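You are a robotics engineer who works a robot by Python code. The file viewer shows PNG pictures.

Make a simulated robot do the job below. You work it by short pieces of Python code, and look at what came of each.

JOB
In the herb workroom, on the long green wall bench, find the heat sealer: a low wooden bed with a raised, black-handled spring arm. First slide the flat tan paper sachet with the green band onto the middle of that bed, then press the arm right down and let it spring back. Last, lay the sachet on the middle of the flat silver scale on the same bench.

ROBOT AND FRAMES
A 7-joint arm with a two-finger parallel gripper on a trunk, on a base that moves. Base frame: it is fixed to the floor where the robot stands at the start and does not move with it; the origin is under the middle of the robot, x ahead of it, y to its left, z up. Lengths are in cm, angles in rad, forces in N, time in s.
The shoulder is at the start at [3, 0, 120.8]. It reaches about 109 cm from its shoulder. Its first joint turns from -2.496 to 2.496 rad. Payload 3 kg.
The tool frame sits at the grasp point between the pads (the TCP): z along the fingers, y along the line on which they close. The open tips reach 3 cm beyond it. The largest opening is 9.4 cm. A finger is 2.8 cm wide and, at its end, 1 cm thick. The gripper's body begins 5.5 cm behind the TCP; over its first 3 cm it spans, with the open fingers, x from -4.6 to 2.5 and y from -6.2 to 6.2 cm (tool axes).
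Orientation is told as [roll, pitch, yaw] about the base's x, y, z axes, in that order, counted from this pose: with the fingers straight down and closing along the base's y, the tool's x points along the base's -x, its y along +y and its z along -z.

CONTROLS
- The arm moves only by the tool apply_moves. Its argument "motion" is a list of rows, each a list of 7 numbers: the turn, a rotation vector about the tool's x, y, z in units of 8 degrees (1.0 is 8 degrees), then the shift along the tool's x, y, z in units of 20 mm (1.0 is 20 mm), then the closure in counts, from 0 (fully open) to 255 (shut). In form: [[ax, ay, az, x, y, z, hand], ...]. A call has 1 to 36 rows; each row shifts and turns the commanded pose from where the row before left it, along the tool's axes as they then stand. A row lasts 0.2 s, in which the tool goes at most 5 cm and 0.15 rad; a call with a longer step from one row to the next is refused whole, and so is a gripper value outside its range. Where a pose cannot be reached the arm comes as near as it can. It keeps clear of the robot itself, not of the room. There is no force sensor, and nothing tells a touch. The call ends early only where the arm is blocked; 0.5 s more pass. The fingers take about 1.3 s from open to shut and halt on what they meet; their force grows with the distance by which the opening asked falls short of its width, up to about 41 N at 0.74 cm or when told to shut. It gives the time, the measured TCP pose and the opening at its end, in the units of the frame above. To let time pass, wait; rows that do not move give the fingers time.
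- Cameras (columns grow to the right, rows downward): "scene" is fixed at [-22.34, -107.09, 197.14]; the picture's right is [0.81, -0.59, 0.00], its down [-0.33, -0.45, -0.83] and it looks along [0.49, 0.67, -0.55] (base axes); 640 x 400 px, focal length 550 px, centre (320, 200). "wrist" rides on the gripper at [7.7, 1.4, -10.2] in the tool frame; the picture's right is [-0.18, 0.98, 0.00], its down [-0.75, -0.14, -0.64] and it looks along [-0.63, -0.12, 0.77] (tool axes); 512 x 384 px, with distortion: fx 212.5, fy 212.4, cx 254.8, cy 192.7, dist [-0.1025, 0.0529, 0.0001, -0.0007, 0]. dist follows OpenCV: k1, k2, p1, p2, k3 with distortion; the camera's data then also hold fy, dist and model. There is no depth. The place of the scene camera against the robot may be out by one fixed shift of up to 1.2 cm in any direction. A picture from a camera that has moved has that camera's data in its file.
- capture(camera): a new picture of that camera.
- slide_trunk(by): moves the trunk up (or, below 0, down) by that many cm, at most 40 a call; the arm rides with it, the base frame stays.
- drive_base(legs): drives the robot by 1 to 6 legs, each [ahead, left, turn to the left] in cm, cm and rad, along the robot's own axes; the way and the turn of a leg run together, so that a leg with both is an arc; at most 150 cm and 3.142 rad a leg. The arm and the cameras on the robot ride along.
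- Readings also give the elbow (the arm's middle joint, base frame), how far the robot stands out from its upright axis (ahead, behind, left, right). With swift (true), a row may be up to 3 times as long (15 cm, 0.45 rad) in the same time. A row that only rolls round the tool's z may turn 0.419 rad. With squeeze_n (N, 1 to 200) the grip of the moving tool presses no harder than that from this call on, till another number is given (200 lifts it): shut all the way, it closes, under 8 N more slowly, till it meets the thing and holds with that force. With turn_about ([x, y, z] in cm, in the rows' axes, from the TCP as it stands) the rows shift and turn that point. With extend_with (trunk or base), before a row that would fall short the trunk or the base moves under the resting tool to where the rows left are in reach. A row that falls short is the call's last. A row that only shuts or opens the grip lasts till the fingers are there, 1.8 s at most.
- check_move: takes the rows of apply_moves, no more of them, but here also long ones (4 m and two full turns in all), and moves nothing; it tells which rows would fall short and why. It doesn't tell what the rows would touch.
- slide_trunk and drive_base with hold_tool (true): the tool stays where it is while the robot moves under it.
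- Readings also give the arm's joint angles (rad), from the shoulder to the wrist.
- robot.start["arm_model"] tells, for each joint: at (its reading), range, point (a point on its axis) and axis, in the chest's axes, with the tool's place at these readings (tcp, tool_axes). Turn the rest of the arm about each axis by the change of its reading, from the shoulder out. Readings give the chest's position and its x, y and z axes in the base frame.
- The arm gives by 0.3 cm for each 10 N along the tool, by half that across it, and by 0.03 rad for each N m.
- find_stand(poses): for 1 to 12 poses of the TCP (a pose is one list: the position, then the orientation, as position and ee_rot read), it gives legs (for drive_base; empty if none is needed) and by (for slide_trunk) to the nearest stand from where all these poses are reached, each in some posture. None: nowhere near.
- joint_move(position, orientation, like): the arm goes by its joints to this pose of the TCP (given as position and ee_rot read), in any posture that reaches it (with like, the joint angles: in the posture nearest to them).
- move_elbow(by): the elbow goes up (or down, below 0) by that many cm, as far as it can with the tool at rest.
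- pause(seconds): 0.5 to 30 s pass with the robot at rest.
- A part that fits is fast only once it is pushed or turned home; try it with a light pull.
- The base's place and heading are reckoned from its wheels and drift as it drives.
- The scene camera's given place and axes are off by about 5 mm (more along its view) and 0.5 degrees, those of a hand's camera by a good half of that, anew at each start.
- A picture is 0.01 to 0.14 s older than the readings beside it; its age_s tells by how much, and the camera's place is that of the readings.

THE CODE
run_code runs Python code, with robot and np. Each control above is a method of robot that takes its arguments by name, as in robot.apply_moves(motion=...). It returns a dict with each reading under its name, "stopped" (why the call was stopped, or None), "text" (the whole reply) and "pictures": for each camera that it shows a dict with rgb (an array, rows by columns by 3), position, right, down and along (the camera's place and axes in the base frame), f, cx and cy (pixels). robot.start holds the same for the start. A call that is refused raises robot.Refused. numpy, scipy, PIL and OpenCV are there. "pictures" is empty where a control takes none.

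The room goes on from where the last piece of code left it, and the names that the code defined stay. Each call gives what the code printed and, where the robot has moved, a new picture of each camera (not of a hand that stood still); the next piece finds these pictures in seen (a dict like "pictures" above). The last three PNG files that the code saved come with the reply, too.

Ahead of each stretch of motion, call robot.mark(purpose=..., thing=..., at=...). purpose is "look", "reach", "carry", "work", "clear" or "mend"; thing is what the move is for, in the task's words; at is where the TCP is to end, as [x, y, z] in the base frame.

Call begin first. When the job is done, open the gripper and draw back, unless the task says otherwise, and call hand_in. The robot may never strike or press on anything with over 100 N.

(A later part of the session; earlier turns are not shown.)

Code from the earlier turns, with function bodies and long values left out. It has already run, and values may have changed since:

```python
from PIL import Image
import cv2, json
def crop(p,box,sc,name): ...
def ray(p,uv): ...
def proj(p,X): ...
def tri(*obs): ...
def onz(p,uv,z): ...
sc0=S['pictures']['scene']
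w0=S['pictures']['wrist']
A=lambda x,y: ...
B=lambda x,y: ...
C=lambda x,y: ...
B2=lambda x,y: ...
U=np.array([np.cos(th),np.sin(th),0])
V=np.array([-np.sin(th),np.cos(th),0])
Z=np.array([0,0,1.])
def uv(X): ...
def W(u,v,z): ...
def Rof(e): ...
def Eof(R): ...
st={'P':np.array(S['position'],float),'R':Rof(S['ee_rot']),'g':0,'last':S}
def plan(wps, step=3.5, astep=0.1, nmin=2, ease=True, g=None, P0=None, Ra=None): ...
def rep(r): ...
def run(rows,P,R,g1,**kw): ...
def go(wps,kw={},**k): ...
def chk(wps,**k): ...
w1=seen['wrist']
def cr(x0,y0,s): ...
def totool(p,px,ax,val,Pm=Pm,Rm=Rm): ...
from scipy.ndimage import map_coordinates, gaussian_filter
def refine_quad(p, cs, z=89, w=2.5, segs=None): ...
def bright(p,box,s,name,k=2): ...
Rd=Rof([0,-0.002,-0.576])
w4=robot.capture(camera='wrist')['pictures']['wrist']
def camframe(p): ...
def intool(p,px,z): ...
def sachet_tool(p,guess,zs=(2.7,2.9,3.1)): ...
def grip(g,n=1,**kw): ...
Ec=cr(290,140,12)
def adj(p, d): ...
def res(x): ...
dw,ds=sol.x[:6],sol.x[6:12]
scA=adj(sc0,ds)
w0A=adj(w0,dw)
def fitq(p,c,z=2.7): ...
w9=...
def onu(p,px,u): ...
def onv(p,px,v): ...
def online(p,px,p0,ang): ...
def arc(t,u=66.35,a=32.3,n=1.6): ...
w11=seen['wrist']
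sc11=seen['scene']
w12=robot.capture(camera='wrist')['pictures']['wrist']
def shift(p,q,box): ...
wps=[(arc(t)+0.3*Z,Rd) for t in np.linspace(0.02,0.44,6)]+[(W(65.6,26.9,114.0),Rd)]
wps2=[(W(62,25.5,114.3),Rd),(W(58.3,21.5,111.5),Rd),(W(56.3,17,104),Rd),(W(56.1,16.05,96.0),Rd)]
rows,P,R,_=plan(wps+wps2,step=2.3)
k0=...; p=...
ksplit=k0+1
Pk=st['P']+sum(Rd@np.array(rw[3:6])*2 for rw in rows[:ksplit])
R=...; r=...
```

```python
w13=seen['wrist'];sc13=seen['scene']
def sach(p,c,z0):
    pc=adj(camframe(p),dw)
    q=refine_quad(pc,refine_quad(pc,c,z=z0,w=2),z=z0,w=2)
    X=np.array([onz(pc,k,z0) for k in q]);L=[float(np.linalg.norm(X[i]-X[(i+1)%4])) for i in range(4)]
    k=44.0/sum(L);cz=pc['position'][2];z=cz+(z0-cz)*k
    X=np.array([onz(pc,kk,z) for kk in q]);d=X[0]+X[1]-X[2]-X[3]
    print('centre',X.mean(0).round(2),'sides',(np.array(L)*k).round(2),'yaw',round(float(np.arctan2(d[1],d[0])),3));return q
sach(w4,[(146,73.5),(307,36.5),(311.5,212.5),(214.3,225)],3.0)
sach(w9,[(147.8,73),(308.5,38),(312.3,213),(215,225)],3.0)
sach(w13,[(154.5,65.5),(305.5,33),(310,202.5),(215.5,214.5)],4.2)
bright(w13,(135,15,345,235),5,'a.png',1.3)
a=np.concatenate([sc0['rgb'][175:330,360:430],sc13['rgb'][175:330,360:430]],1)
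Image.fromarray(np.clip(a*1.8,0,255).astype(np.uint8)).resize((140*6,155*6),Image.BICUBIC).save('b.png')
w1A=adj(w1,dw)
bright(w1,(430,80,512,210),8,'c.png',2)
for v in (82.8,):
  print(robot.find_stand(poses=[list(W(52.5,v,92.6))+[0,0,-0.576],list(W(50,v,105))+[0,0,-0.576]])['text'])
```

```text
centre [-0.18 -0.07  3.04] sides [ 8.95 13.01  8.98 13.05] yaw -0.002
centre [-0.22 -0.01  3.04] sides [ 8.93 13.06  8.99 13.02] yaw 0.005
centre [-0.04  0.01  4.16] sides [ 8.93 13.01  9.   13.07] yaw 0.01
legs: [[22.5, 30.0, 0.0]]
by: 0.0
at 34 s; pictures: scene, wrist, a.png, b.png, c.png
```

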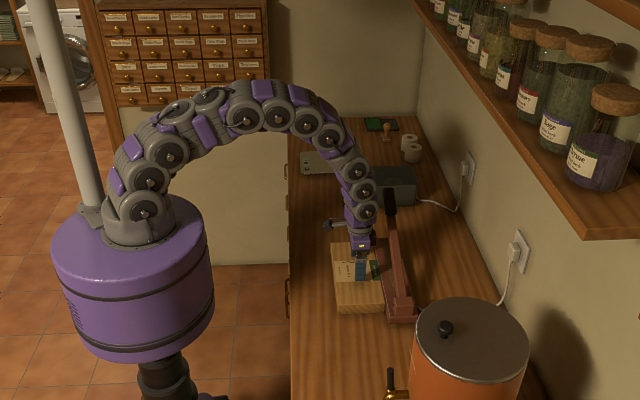

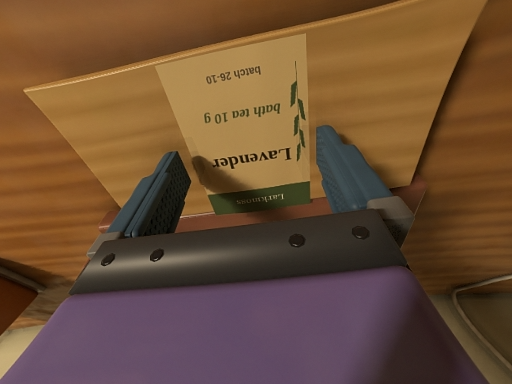

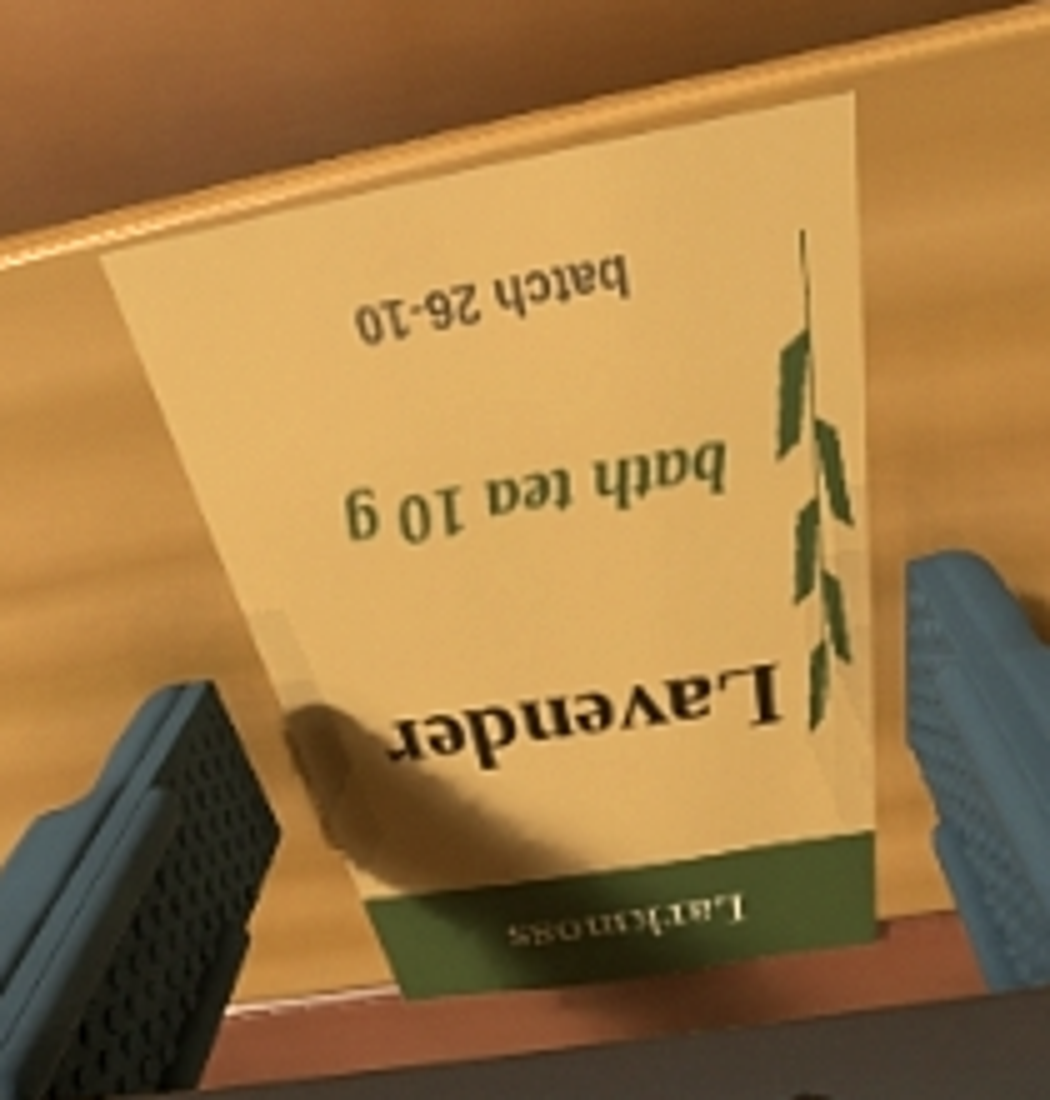

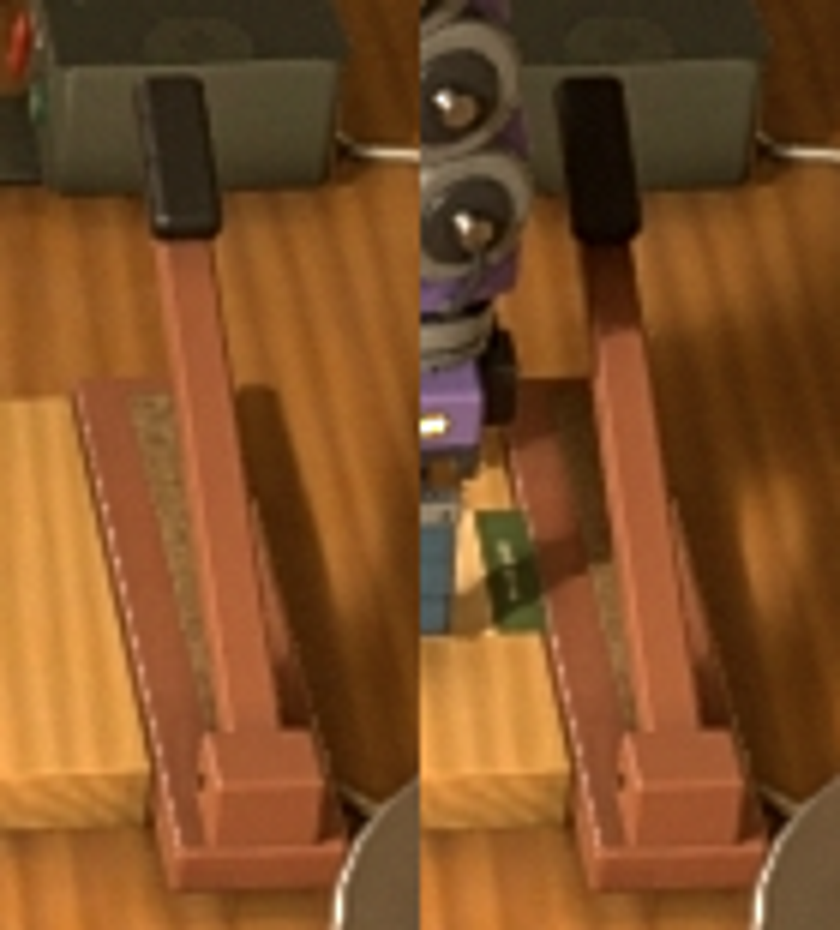

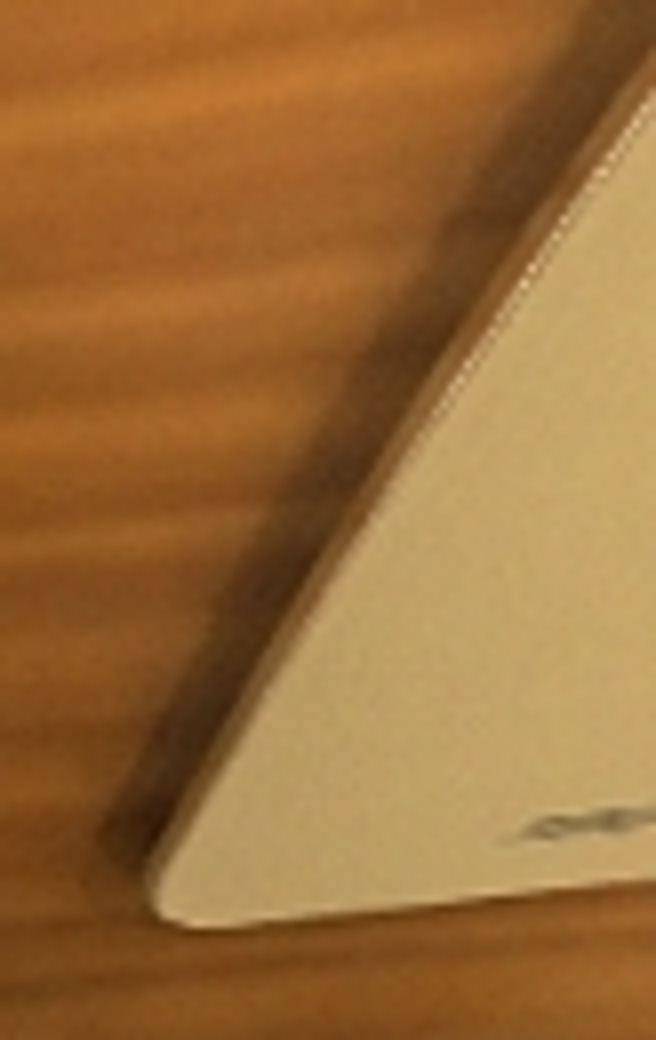

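```python
def safe(r):
    if r['stopped'] is not None:
        st['P']=np.array(r['position'],float);st['R']=Rof(r['ee_rot']);return False
    return True
r=go([(st['P']-1.27*Z,Rd)],step=0.5,nmin=3)
if safe(r):
    w14=robot.capture(camera='wrist')['pictures']['wrist']
    q14=sach(w14,[(147.8,72),(308.5,37),(312.3,212),(215,224)],3.0)
    pc=adj(camframe(w14),dw);X=np.array([onz(pc,k,3.04) for k in q14]);per=sum(np.linalg.norm(X[i]-X[(i+1)%4]) for i in range(4));print(per,X.mean(0))
    if per>43.8 and abs(X.mean(0)[1])<0.17:
        r=grip(26,n=2,squeeze_n=8)
Ma=cr(430,80,8)
print('scale corner',[(uv(a),b) for a,b in [tri((w1A,Ma(160,915)),(w0A,B2(133,495)),(scA,Ec(815,375)))]])
print('caster',[uv(onz(w1A,k,z)).tolist() for k in [(158,22),(150,40)] for z in (4,12)])
bright(w1,(50,0,230,90),6,'a.png',2)
bright(sc0,(120,300,300,400),6,'b.png',2)
```

```text
t 34.7 stopped None pos [56.05, -16.81, 94.73] uvz [56.26 16.09 94.73] cmd [56.1  16.05 94.73] rot [-0.001, 0.002, -0.573] err [ 0.001  0.004 -0.003] gap 9.4
   q [0.096, 0.422, 0.195, 0.333, -0.225, 0.176, 0.297] elbow [46.11, -13.91, 138.63] trunk [-30.0, 9.0] base [0.2, 0.06, -0.007]
code8:27: RuntimeWarning: Mean of empty slice.
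  m=pts.mean(0);nn=np.linalg.svd(pts-m)[2][1];e=(pts-m)@nn
numpy/_core/_methods.py:144: RuntimeWarning: invalid value encountered in scalar divide
  ret = ret.dtype.type(ret / rcount)
Traceback (most recent call last):
  File "code33", line 9, in <module>
    q14=sach(w14,[(147.8,72),(308.5,37),(312.3,212),(215,224)],3.0)
  File "code32", line 5, in sach
    q=refine_quad(pc,refine_quad(pc,c,z=z0,w=2),z=z0,w=2)
                     ~~~~~~~~~~~^^^^^^^^^^^^^^^
  File "code8", line 27, in refine_quad
    m=pts.mean(0);nn=np.linalg.svd(pts-m)[2][1];e=(pts-m)@nn
                     ~~~~~~~~~~~~~^^^^^^^
numpy.linalg.LinAlgError: 1-dimensional array given. Array must be at least two-dimensional
at 35 s; pictures: scene, wrist
```

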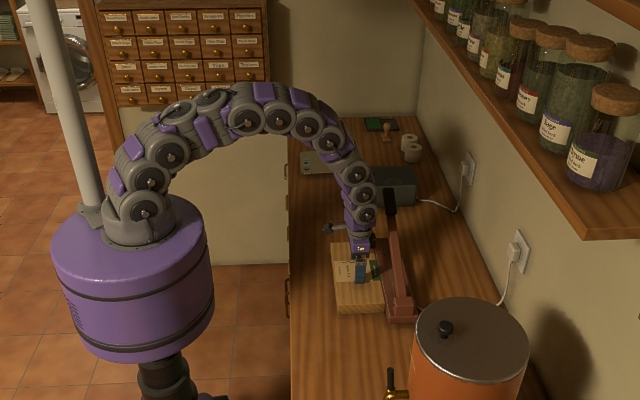

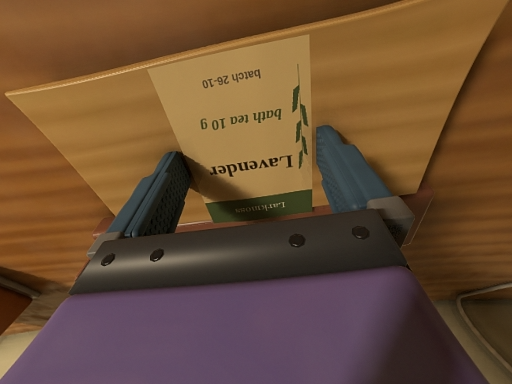

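```python
q14=sach(w14,[(146,69),(309,33.7),(312.2,211),(213.5,222.5)],3.0)
pc=adj(camframe(w14),dw);X=np.array([onz(pc,k,3.04) for k in q14]);per=sum(np.linalg.norm(X[i]-X[(i+1)%4]) for i in range(4));print(per,X.mean(0))
if per>43.8 and abs(X.mean(0)[1])<0.17:
    r=grip(26,n=2,squeeze_n=8)
Ma=cr(430,80,8)
print('scale corner',[(uv(a),b) for a,b in [tri((w1A,Ma(160,915)),(w0A,B2(133,495)),(scA,Ec(815,375)))]])
print('caster',[uv(onz(w1A,k,z)).tolist() for k in [(158,22),(150,40)] for z in (4,12)])
bright(w1,(50,0,230,90),6,'a.png',2)
bright(sc0,(120,300,300,400),6,'b.png',2)
```

```text
centre [-0.04 -0.01  3.11] sides [ 8.93 13.02  8.98 13.07] yaw 0.009
43.80127380636934 [-2.50e-03 -2.50e-03  3.04e+00]
t 36.7 stopped None pos [56.02, -16.82, 94.69] uvz [56.24 16.07 94.69] cmd [56.1  16.05 94.73] rot [0.001, 0.004, -0.569] err [-0.001  0.006 -0.007] gap 8.4
   q [0.094, 0.424, 0.197, 0.332, -0.222, 0.178, 0.29] elbow [46.11, -13.91, 138.63] trunk [-30.0, 9.0] base [0.2, 0.06, -0.007]
scale corner [(array([63.29, 74.81, 89.38]), [0.22, 0.22, 0.12])]
caster [[26.16, 3.45, 4.0], [26.69, 6.34, 12.0], [31.28, -3.04, 4.0], [31.45, 0.31, 12.0]]
at 37 s; pictures: scene, wrist, a.png, b.png
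```

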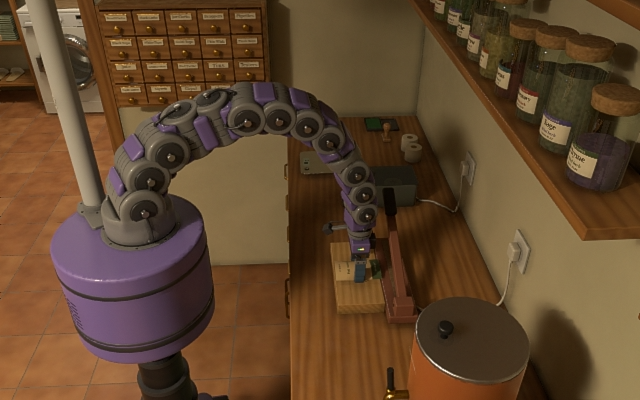

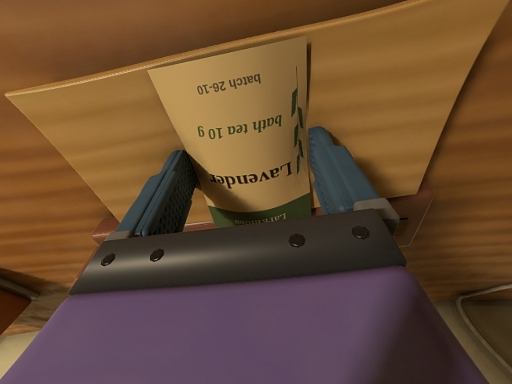

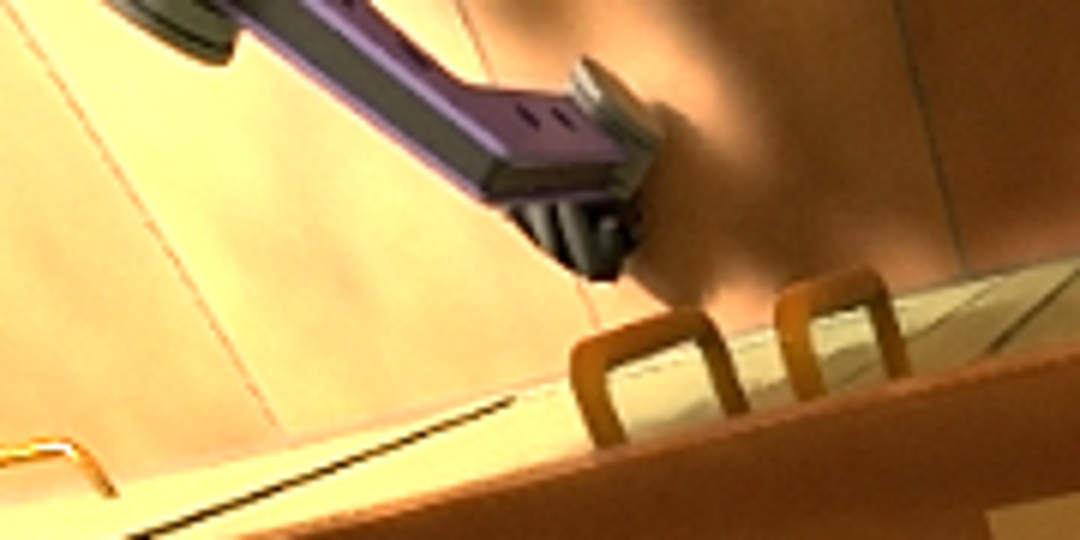

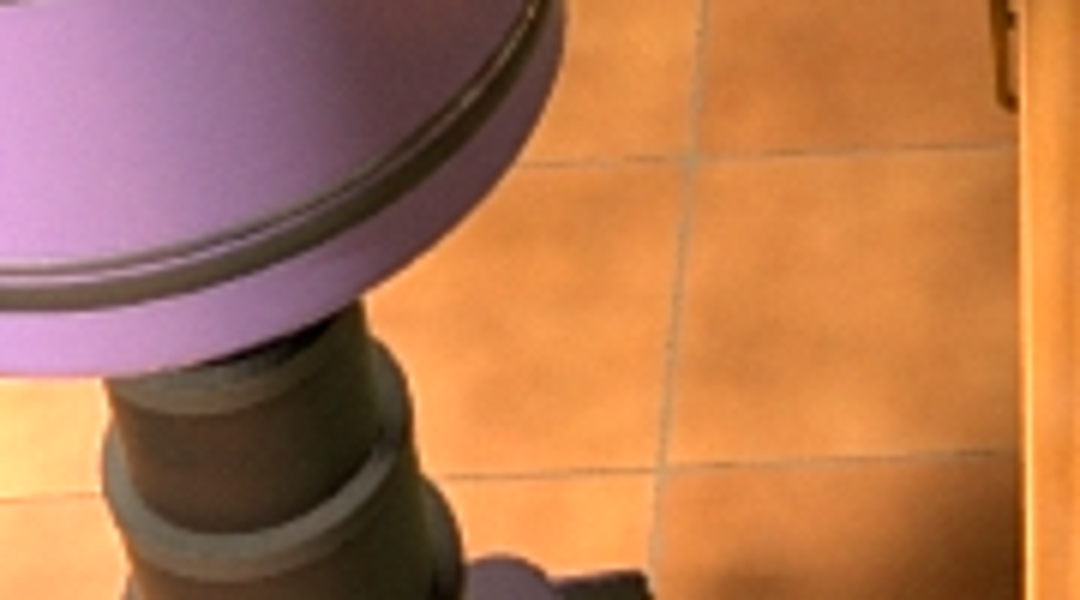

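```python
w15=seen['wrist']
robot.mark(purpose='carry',thing='tan paper sachet with the green band',at=[float(x) for x in W(52.5,82.8,92.8)])
wps=[(W(56.0,16.15,96.0),Rd),(W(54,21,97.0),Rd),(W(51,31,97.0),Rd),(W(50,38,96.8),Rd)]
chk(wps,step=2.3)
r=go(wps,step=2.3);safe(r)
w16=robot.capture(camera='wrist')['pictures']['wrist']
print(shift(w15,w16,(200,70,295,135)),shift(w15,w16,(225,160,295,222)))
```

```text
14 every row is in reach
t 40.7 stopped None pos [62.64, 4.95, 96.9] uvz [50.07 37.97 96.9 ] cmd [50.  38.  96.8] rot [-0.001, 0.004, -0.569] err [ 0.001  0.006 -0.007] gap 8.39
   q [-0.148, 0.435, 0.058, 0.286, -0.044, 0.23, 0.644] elbow [49.67, 3.85, 139.48] trunk [-30.0, 9.0] base [0.2, 0.06, -0.007]
[0.35 0.48] [0.31 0.09]
at 41 s; pictures: scene, wrist
```

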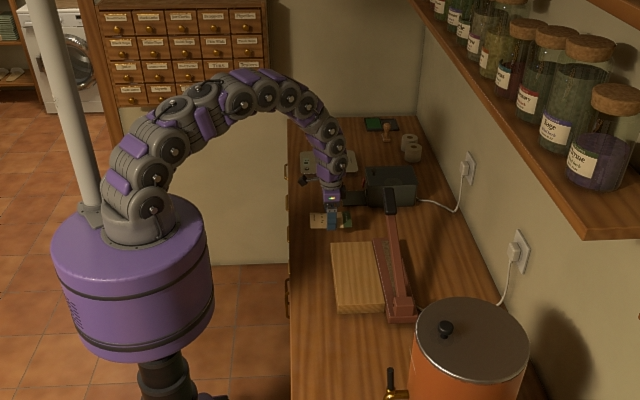

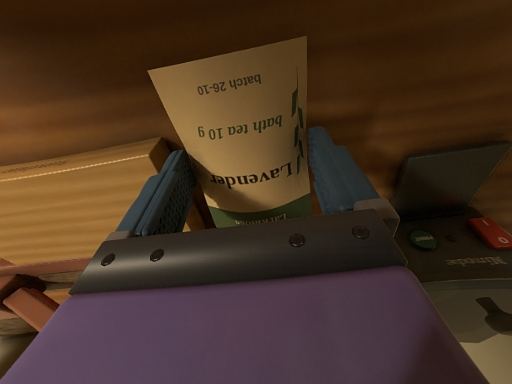

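```python
a=np.pi/2-0.576+0.007
r=robot.drive_base(legs=[[float(43*np.cos(a)),float(43*np.sin(a)),0.0]])
print(r['text'])
st['P']=np.array(r['position'],float);st['R']=Rof(r['ee_rot']);st['last']=r;print(uv(r['position']))
```

```text
clock: 51.7
position: [85.09, 42.26, 96.73]
ee_rot: [-0.01, -0.007, -0.572]
finger_gap: 8.39
joint angles: [-0.147, 0.433, 0.059, 0.29, -0.045, 0.227, 0.637]
elbow: [72.04, 39.88, 139.45]
trunk travel left (down, up): [-30.0, 9.0]
robot x, y, heading: [22.63, 35.96, -0.002]
stands out: [67.8, 30.4, 26.7, 26.4]
chest position: [22.84, 38.3, 129.14]
chest axes: [[1.0, -0.0021, -0.003], [0.0021, 0.9999, -0.0165], [0.0031, 0.0165, 0.9999]]
[48.83 81.5  96.73]
at 52 s; pictures: scene, wrist
```

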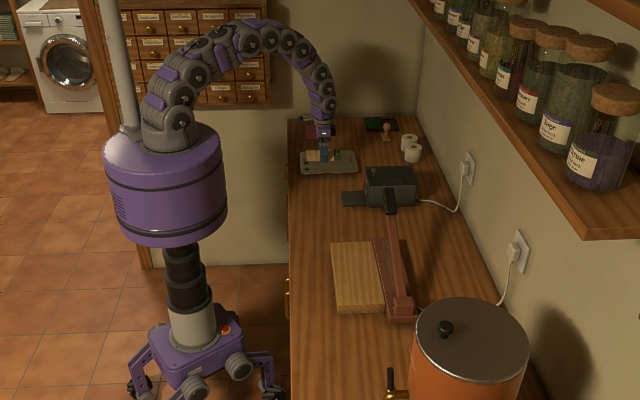

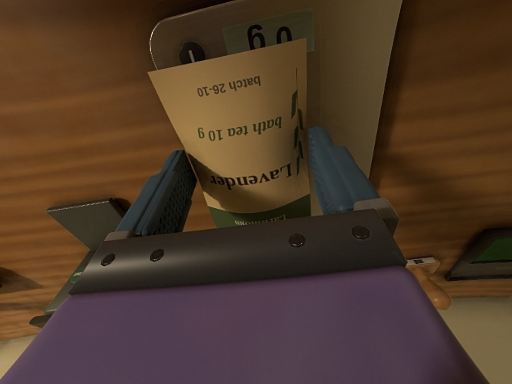

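```python
c=robot.capture(camera='wrist');print(c['text']);w17=c['pictures']['wrist'];r17=c
sc17=robot.capture(camera='scene')['pictures']['scene']
print(w17['position'],seen['wrist']['position'])
bright(w17,(135,0,425,230),3.8,'a.png',2.2)
bright(sc17,(290,120,370,185),12,'b.png',2)
```

```text
taken
[ 79.23  47.69 106.74] [ 79.32  44.18 107.09]
at 55 s; pictures: a.png, b.png
```

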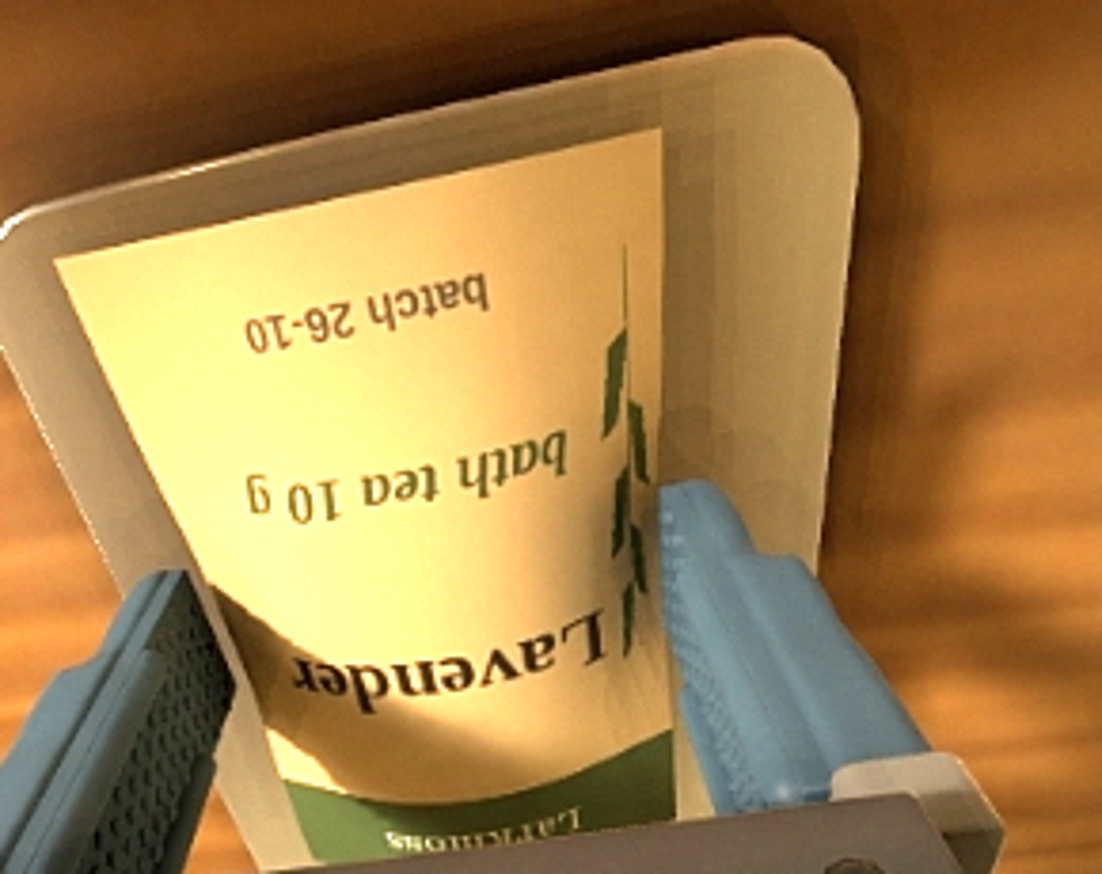

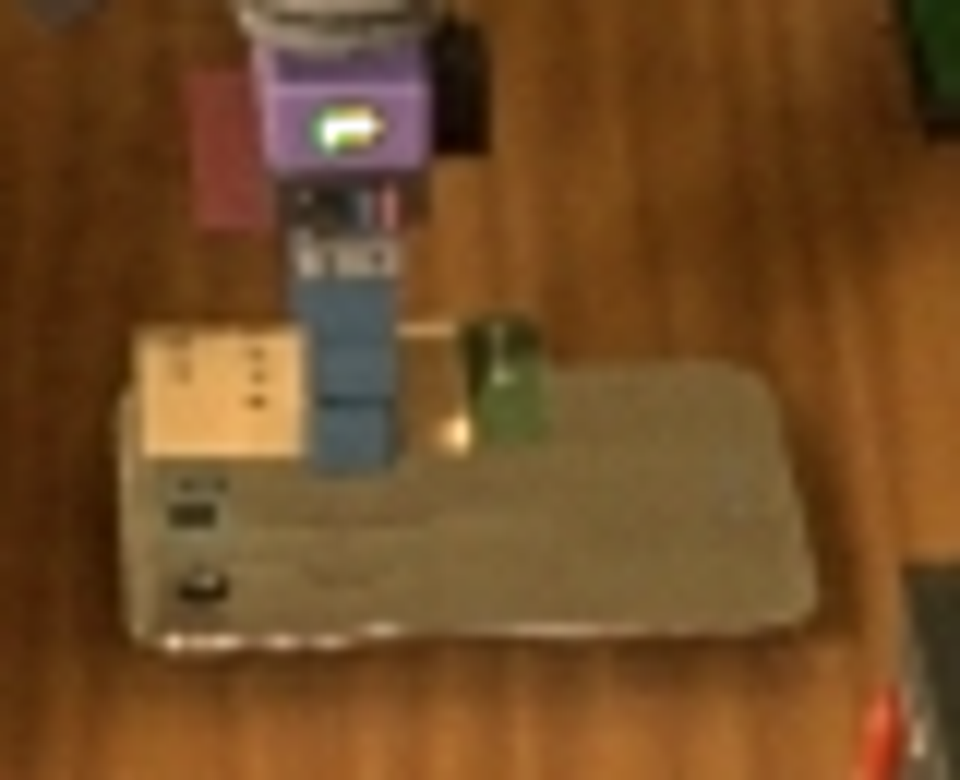

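```python
sw=[]
for i in range(8):
    c=robot.capture(camera='wrist');p=c['pictures']['wrist'];sw.append(p)
    print(c.get('clock'),uv(p['position']),np.round(p['along'],4),shift(w16,p,(200,70,295,135)))
```

```text
None [ 40.97  82.91 106.74] [ 0.4669 -0.4478 -0.7625] [ 2.24 -2.03]
None [ 40.97  82.91 106.74] [ 0.4669 -0.4478 -0.7625] [ 2.23 -2.02]
None [ 40.97  82.91 106.74] [ 0.4669 -0.4478 -0.7625] [ 2.22 -2.01]
None [ 40.97  82.91 106.74] [ 0.4669 -0.4478 -0.7625] [ 2.24 -2.01]
None [ 40.97  82.91 106.74] [ 0.4669 -0.4478 -0.7625] [ 2.24 -2.01]
None [ 40.97  82.91 106.74] [ 0.4669 -0.4478 -0.7625] [ 2.24 -2.02]
None [ 40.97  82.91 106.74] [ 0.4669 -0.4478 -0.7625] [ 2.23 -2.  ]
None [ 40.97  82.91 106.74] [ 0.4669 -0.4478 -0.7625] [ 2.24 -2.02]
at 55 s; pictures: none, as the robot has not moved
```

```python
for i in range(4):
    r=robot.pause(seconds=0.5);print(r['clock'],r['position'],uv(r['position']),r['ee_rot'],r['chest position'],r['chest axes'][2],r['finger_gap'])
```

```text
55.6 [85.14, 40.62, 96.9] [49.76 80.14 96.9 ] [0.003, 0.004, -0.577] [22.9, 35.3, 129.24] [0.0031, -0.0052, 1.0] 8.39
56.4 [85.17, 40.71, 96.68] [49.74 80.23 96.68] [0.003, 0.002, -0.577] [22.93, 35.72, 129.28] [0.0031, -0.0032, 1.0] 8.39
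57.3 [85.13, 41.02, 96.79] [49.54 80.47 96.79] [0.001, 0.002, -0.577] [22.96, 36.02, 129.21] [0.0031, -0.0013, 1.0] 8.39
57.8 [85.18, 41.42, 96.73] [49.36 80.84 96.73] [0.0, 0.0, -0.575] [22.95, 36.5, 129.21] [0.0031, 0.0022, 1.0] 8.39
at 58 s; pictures: scene, wrist
```

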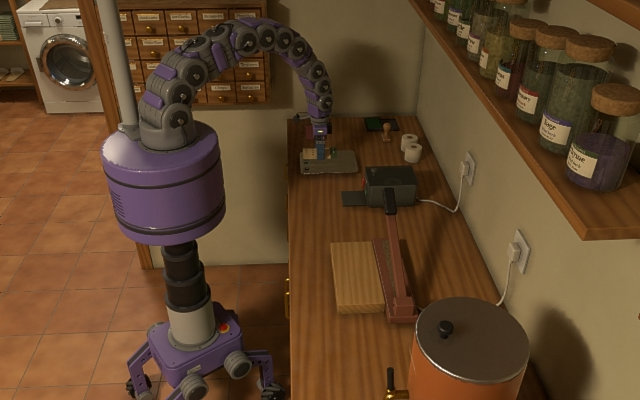

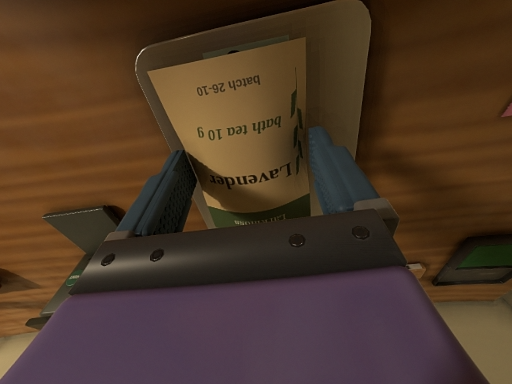

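```python
for s in (1.5,0.6):
    r=robot.pause(seconds=s);print(r['clock'],r['position'],uv(r['position']),r['ee_rot'],r['chest position'],r['chest axes'][2],r['finger_gap'])
w18=robot.capture(camera='wrist')['pictures']['wrist'];sc18=robot.capture(camera='scene')['pictures']['scene'];r18=r
print(uv(w18['position']),shift(w16,w18,(200,70,295,135)))
bright(w18,(120,0,390,230),4,'a.png',2.2)
```

```text
59.5 [85.19, 41.31, 96.87] [49.43 80.75 96.87] [0.002, 0.0, -0.575] [22.94, 36.31, 129.17] [0.0031, 0.0009, 1.0] 8.39
60.1 [85.2, 41.31, 96.88] [49.44 80.76 96.88] [0.002, 0.0, -0.575] [22.94, 36.31, 129.17] [0.0031, 0.001, 1.0] 8.39
[ 41.54  82.17 106.93] [0.17 0.07]
at 60 s; pictures: scene, wrist, a.png
```

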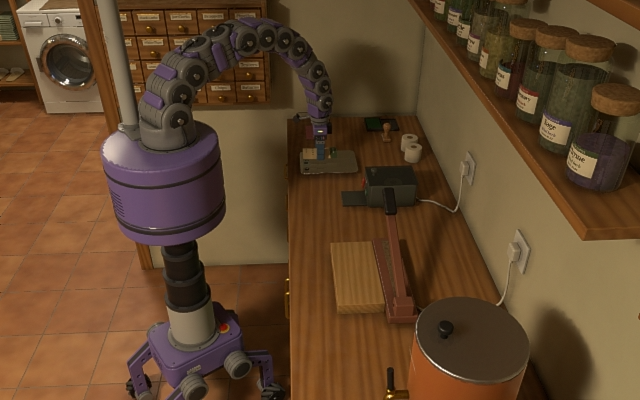

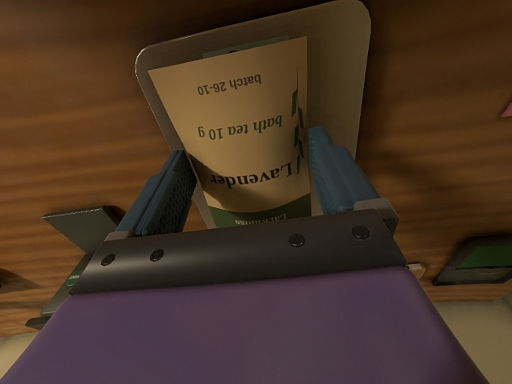

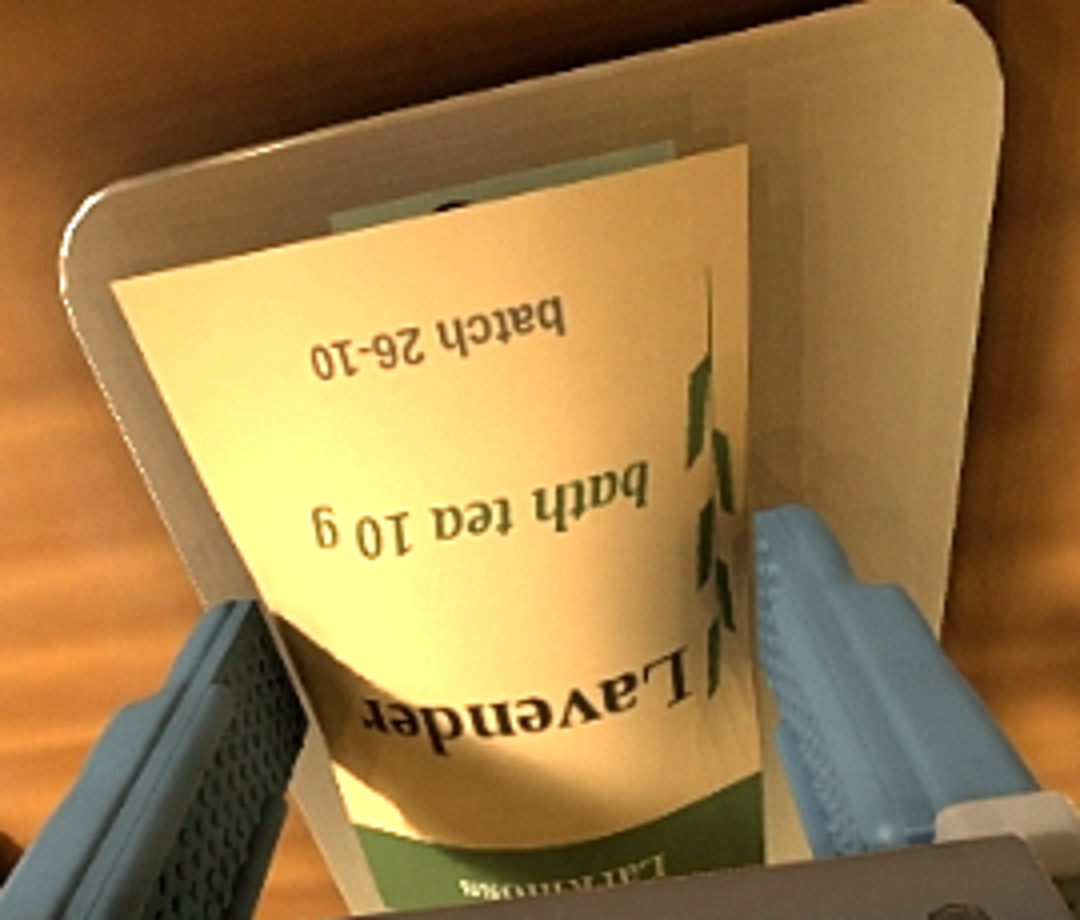

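```python
w18A=adj(w18,dw);Na=cr(120,0,4)
for z in (89.2,89.6,90.0):
    print(z,'near',[uv(onz(w18A,Na(*k),z))[:2].tolist() for k in [(70,320),(203,603),(352,910)]],'far',[uv(onz(w18A,Na(*k),z))[:2].tolist() for k in [(1002,130),(942,635)]],'front',[uv(onz(w18A,Na(*k),z))[:2].tolist() for k in [(140,178),(850,5)]])
    print('   w1 near',[uv(onz(w1A,Ma(*k),z))[:2].tolist() for k in [(650,100),(430,420),(170,870)]],'back',[uv(onz(w1A,Ma(*k),z))[:2].tolist() for k in [(240,927),(650,880)]])
    print('   w0 near',[uv(onz(w0A,B2(*k),z))[:2].tolist() for k in [(238,325),(140,470)]],'back',[uv(onz(w0A,B2(*k),z))[:2].tolist() for k in [(160,508),(270,538)]])
    print('   sc near',[uv(onz(scA,Ec(*k),z))[:2].tolist() for k in [(200,402),(750,383)]],'far',[uv(onz(scA,Ec(*k),z))[:2].tolist() for k in [(220,135),(700,120)]],'front',uv(onz(scA,Ec(124,280),z))[:2],'back',uv(onz(scA,Ec(797,250),z))[:2])
bright(w0,(280,150,340,220),15,'a.png',2)
bright(sc18,(290,120,370,185),12,'b.png',2)
P=np.array(r18['position'])
print([proj(scA,P+a*U-5.2*V-3*Z)[0] for a in (-1.4,1.4)])
```

```text
89.2 near [[43.48, 73.13], [49.75, 73.04], [60.86, 72.91]] far [[43.78, 90.24], [53.91, 90.24]] front [[41.67, 75.54], [41.72, 87.63]]
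   w1 near [[46.39, 74.21], [51.47, 74.21], [62.01, 74.36]] back [[64.13, 76.64], [64.1, 84.16]]
   w0 near [[45.72, 74.31], [60.87, 74.35]] back [[64.09, 78.06], [63.66, 89.17]]
   sc near [[43.72, 74.78], [61.11, 74.76]] far [[45.05, 92.03], [61.26, 91.97]] front [41.55 82.57] back [63.53 83.02]
89.6 near [[43.44, 73.34], [49.58, 73.26], [60.42, 73.13]] far [[43.74, 90.07], [53.62, 90.07]] front [[41.67, 75.7], [41.72, 87.51]]
   w1 near [[46.22, 73.77], [51.22, 73.77], [61.6, 73.92]] back [[63.69, 76.18], [63.67, 83.59]]
   w0 near [[45.54, 74.09], [60.57, 74.14]] back [[63.77, 77.82], [63.34, 88.84]]
   sc near [[43.71, 74.11], [61.02, 74.09]] far [[45.02, 91.31], [61.17, 91.25]] front [41.55 81.87] back [63.44 82.33]
90.0 near [[43.41, 73.56], [49.39, 73.48], [59.99, 73.35]] far [[43.69, 89.9], [53.35, 89.89]] front [[41.67, 75.86], [41.72, 87.4]]
   w1 near [[46.03, 73.34], [50.96, 73.34], [61.2, 73.49]] back [[63.25, 75.71], [63.23, 83.01]]
   w0 near [[45.36, 73.87], [60.28, 73.92]] back [[63.46, 77.57], [63.02, 88.51]]
   sc near [[43.69, 73.45], [60.95, 73.44]] far [[45.0, 90.59], [61.09, 90.52]] front [41.54 81.18] back [63.35 81.63]
[array([317.37337757, 160.78004717]), array([324.83637993, 160.52618828])]
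at 60 s; pictures: a.png, b.png
```

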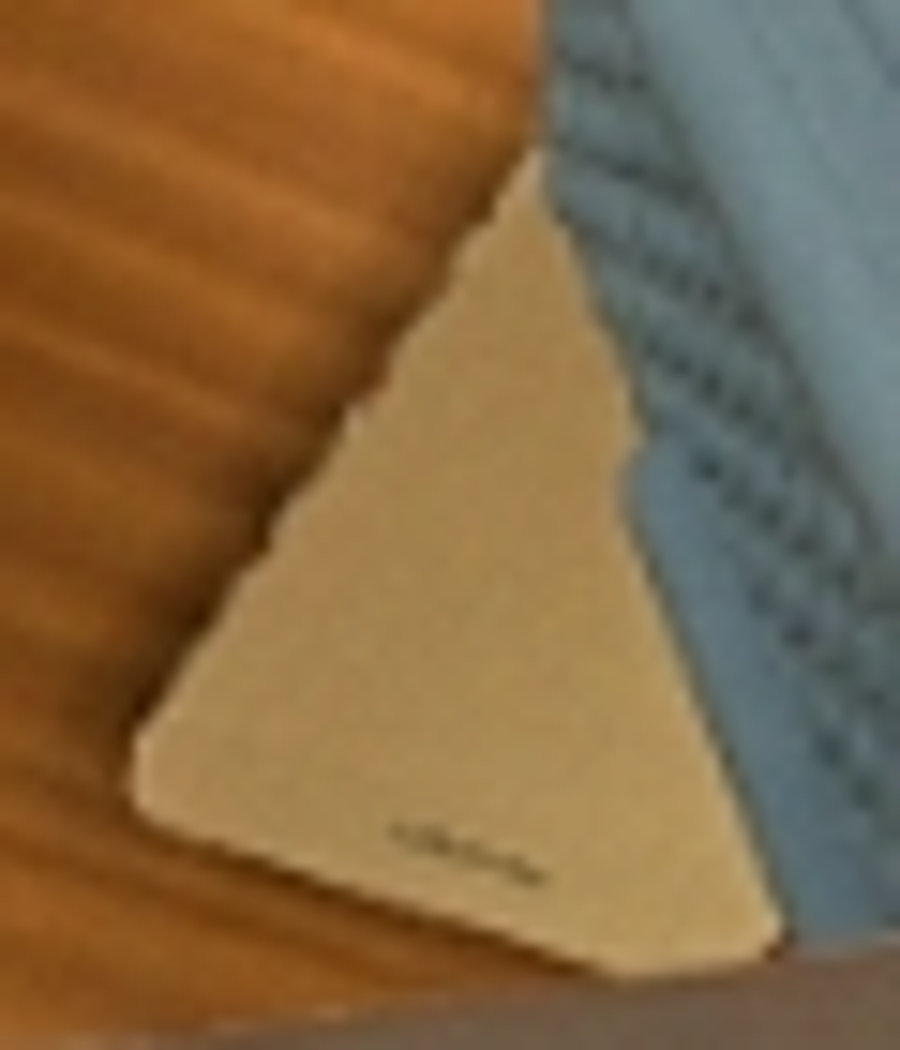

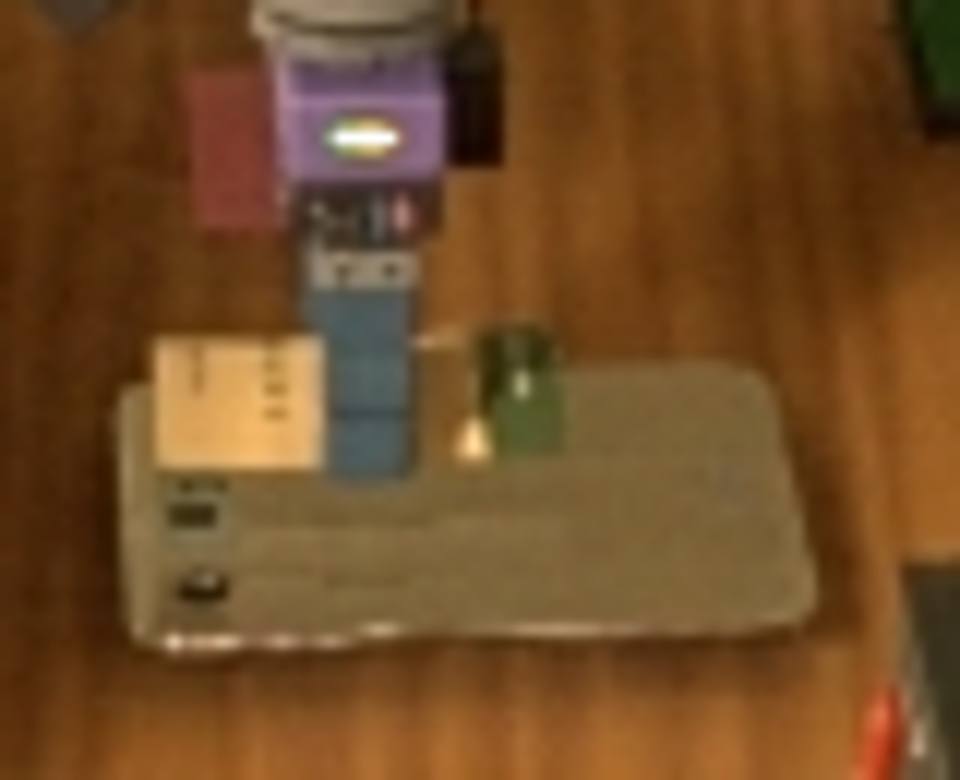

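```python
st['P']=np.array(r18['position'],float);st['R']=Rof(r18['ee_rot'])
Rs_=Rof([0,-0.001,-0.576])
robot.mark(purpose='carry',thing='tan paper sachet with the green band',at=[float(x) for x in W(52.7,81.65,92.7)])
wps=[(W(52.0,81.45,95.0),Rs_),(W(52.7,81.65,93.4),Rs_)]
chk(wps+[(W(52.7,81.65,92.5),Rs_)],step=1.1)
r=go(wps,step=1.1);safe(r)
w19=robot.capture(camera='wrist')['pictures']['wrist']
bright(w19,(60,0,440,240),2.8,'a.png',2)
```

```text
7 every row is in reach
t 61.7 stopped None pos [88.37, 40.23, 93.4] uvz [52.69 81.56 93.4 ] cmd [52.7  81.65 93.4 ] rot [-0.001, 0.0, -0.575] err [ 0.001  0.001 -0.001] gap 8.39
   q [-0.145, 0.489, 0.059, 0.22, -0.017, 0.265, 0.611] elbow [73.54, 39.54, 134.83] trunk [-30.0, 9.0] base [22.28, 36.23, -0.0]
at 62 s; pictures: scene, wrist, a.png
```

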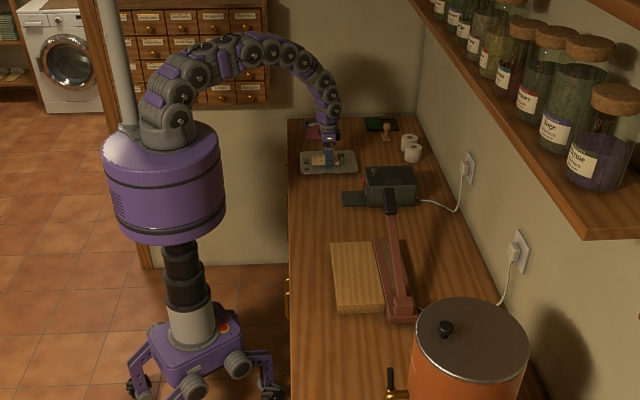

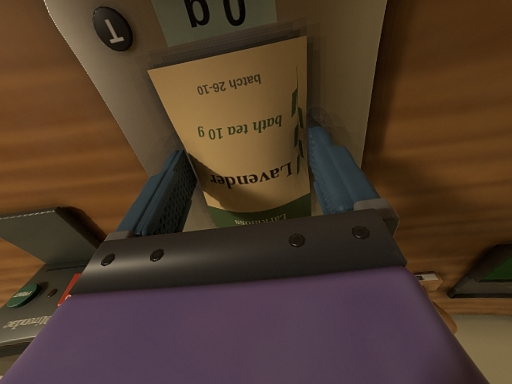

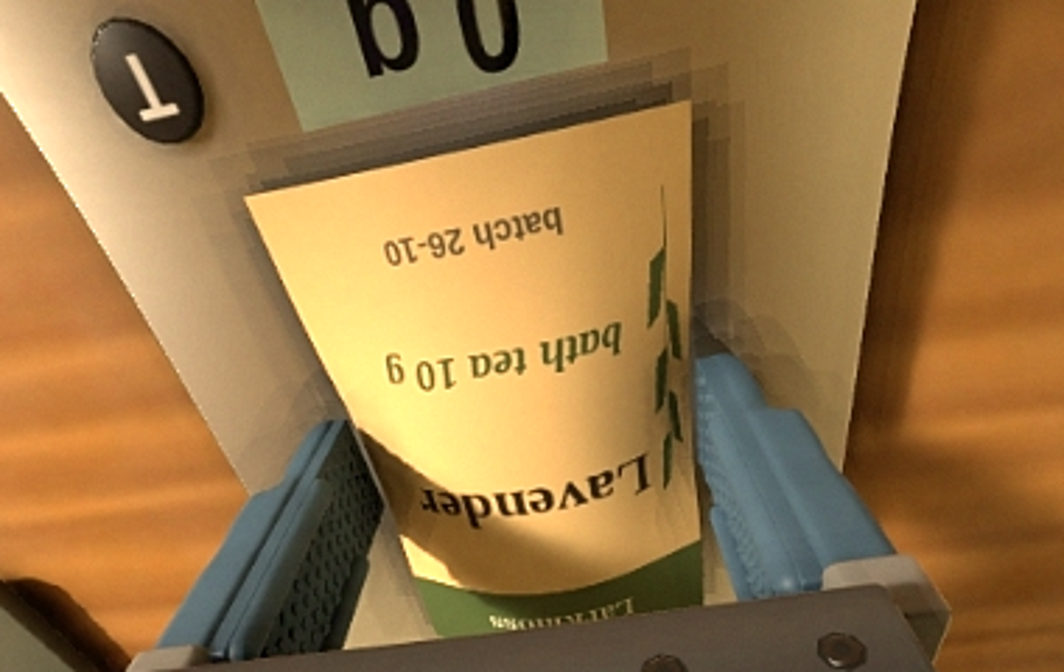

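```python
w19A=adj(w19,dw);Oa=cr(60,0,2.8)
def edge_pts(p,a,b,z,w=3):
    img=p['rgb'].astype(float);Xa,Xb=onz(p,a,z),onz(p,b,z);out=[]
    for t in np.linspace(0,1,30):
        q=proj(p,Xa+(Xb-Xa)*t)[0];q2=proj(p,Xa+(Xb-Xa)*(t+0.01))[0];n=(q2-q)[::-1]*[1,-1];n/=np.linalg.norm(n)
        s=np.linspace(-w,w,61);xy=q[None]+s[:,None]*n
        ch=np.stack([map_coordinates(img[...,k],[xy[:,1],xy[:,0]],order=1) for k in range(3)],1)
        f=ch[:,1]-0.55*ch[:,0];m=(f[:5].mean()+f[-5:].mean())/2
        idx=np.where(np.diff(np.sign(f-m))!=0)[0]
        if len(idx): out.append(q+s[idx[np.argmin(abs(s[idx]))]]*n)
    return out
E={}
for nm,p,segs in [('18',w18A,[(Na(80,340),Na(195,585)),(Na(998,160),Na(945,610))]),('19',w19A,[(Oa(20,120),Oa(240,495)),(Oa(912,20),Oa(846,455))])]:
    E[nm]=[edge_pts(p,a,b,89.5) for a,b in segs]
    for z in (89.2,89.5,89.8):
        vs=[]
        for e in E[nm]:
            X=np.array([uv(onz(p,k,z)) for k in e]);c=np.polyfit(X[:,0],X[:,1],1);vs.append(np.polyval(c,49))
        print(nm,z,np.round(vs,2),round(vs[1]-vs[0],2),round(np.mean(vs),2),'cam z',p['position'][2].round(2))
print([uv(onz(w19A,Oa(*k),89.5)) for k in [(302,132),(607,62)]],[uv(onz(w18A,Na(*k),89.5)) for k in [(329,217),(673,141)]])
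```

```text
18 89.2 [72.97 90.23] 17.26 81.6 cam z 106.72
18 89.5 [73.14 90.1 ] 16.96 81.62 cam z 106.72
18 89.8 [73.3  89.97] 16.67 81.63 cam z 106.72
19 89.2 [72.78 90.05] 17.27 81.41 cam z 103.31
19 89.5 [73.  89.9] 16.9 81.45 cam z 103.31
19 89.8 [73.22 89.76] 16.54 81.49 cam z 103.31
[array([45.16, 78.41, 89.5 ]), array([45.24, 84.47, 89.5 ])] [array([42.88, 78.67, 89.5 ]), array([42.91, 84.69, 89.5 ])]
at 62 s; pictures: none, as the robot has not moved
```

```python
r=go([(W(52.7,81.6,92.72),Rs_)],step=0.35,nmin=3)
if safe(r):
    robot.mark(purpose='clear',thing='tan paper sachet with the green band',at=[float(x) for x in W(46,80,110)])
    r=grip(0,n=2)
    w20=robot.capture(camera='wrist')['pictures']['wrist']
    bright(w20,(60,0,440,240),2.8,'a.png',2)
```

```text
t 62.5 stopped None pos [88.36, 40.27, 92.68] uvz [52.66 81.59 92.68] cmd [52.7  81.6  92.72] rot [-0.001, 0.0, -0.575] err [ 0.001  0.001 -0.001] gap 8.39
   q [-0.145, 0.494, 0.059, 0.216, -0.014, 0.264, 0.609] elbow [73.44, 39.78, 134.44] trunk [-30.0, 9.0] base [22.28, 36.23, -0.0]
t 63.3 stopped None pos [88.37, 40.28, 92.68] uvz [52.66 81.6  92.68] cmd [52.7  81.6  92.72] rot [-0.001, 0.0, -0.575] err [ 0.001  0.001 -0.001] gap 9.38
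   q [-0.145, 0.494, 0.059, 0.215, -0.014, 0.264, 0.609] elbow [73.63, 39.78, 134.0] trunk [-30.0, 9.0] base [22.27, 36.23, -0.0]
at 63 s; pictures: scene, wrist, a.png
```

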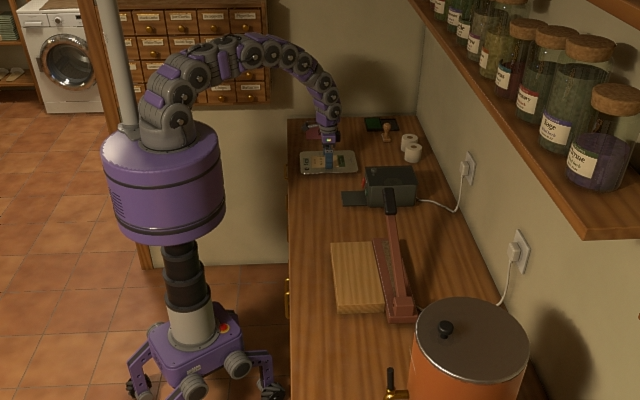

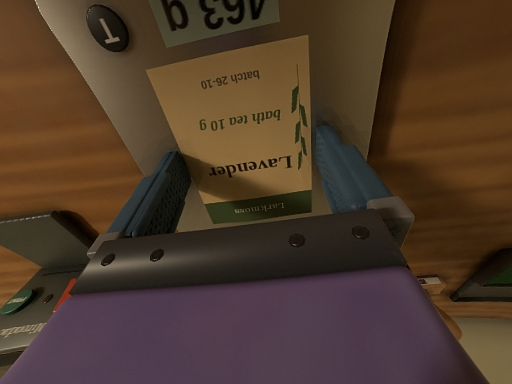

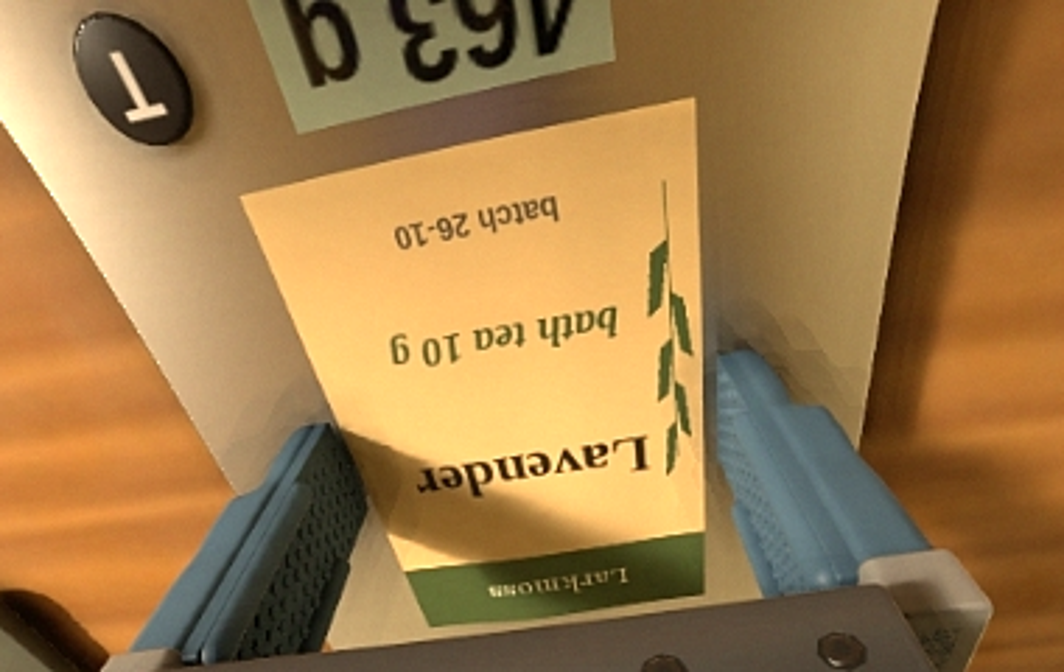

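```python
wps=[(W(52.7,81.6,96),Rs_),(W(50.5,81.2,104),Rs_),(W(45,80.5,111),Rs_)]
chk(wps,step=2.6)
r=go(wps,step=2.6);safe(r)
w21=robot.capture(camera='wrist')['pictures']['wrist'];sc21=robot.capture(camera='scene')['pictures']['scene']
bright(w21,(170,50,350,230),6,'a.png',1.8)
a=np.concatenate([sc0['rgb'][105:335,280:480],sc21['rgb'][105:335,280:480]],1)
Image.fromarray(np.clip(a*1.6,0,255).astype(np.uint8)).resize((1400,805),Image.BICUBIC).save('b.png')
```

```text
11 every row is in reach
t 66.0 stopped None pos [81.35, 43.28, 110.85] uvz [ 45.13  80.34 110.85] cmd [ 45.   80.5 111. ] rot [-0.002, 0.0, -0.575] err [ 0.002  0.001 -0.001] gap 9.4
   q [-0.155, 0.307, 0.026, 0.361, -0.047, 0.258, 0.719] elbow [67.19, 41.21, 152.25] trunk [-30.0, 9.0] base [22.27, 36.24, -0.0]
at 66 s; pictures: scene, wrist, a.png, b.png
```

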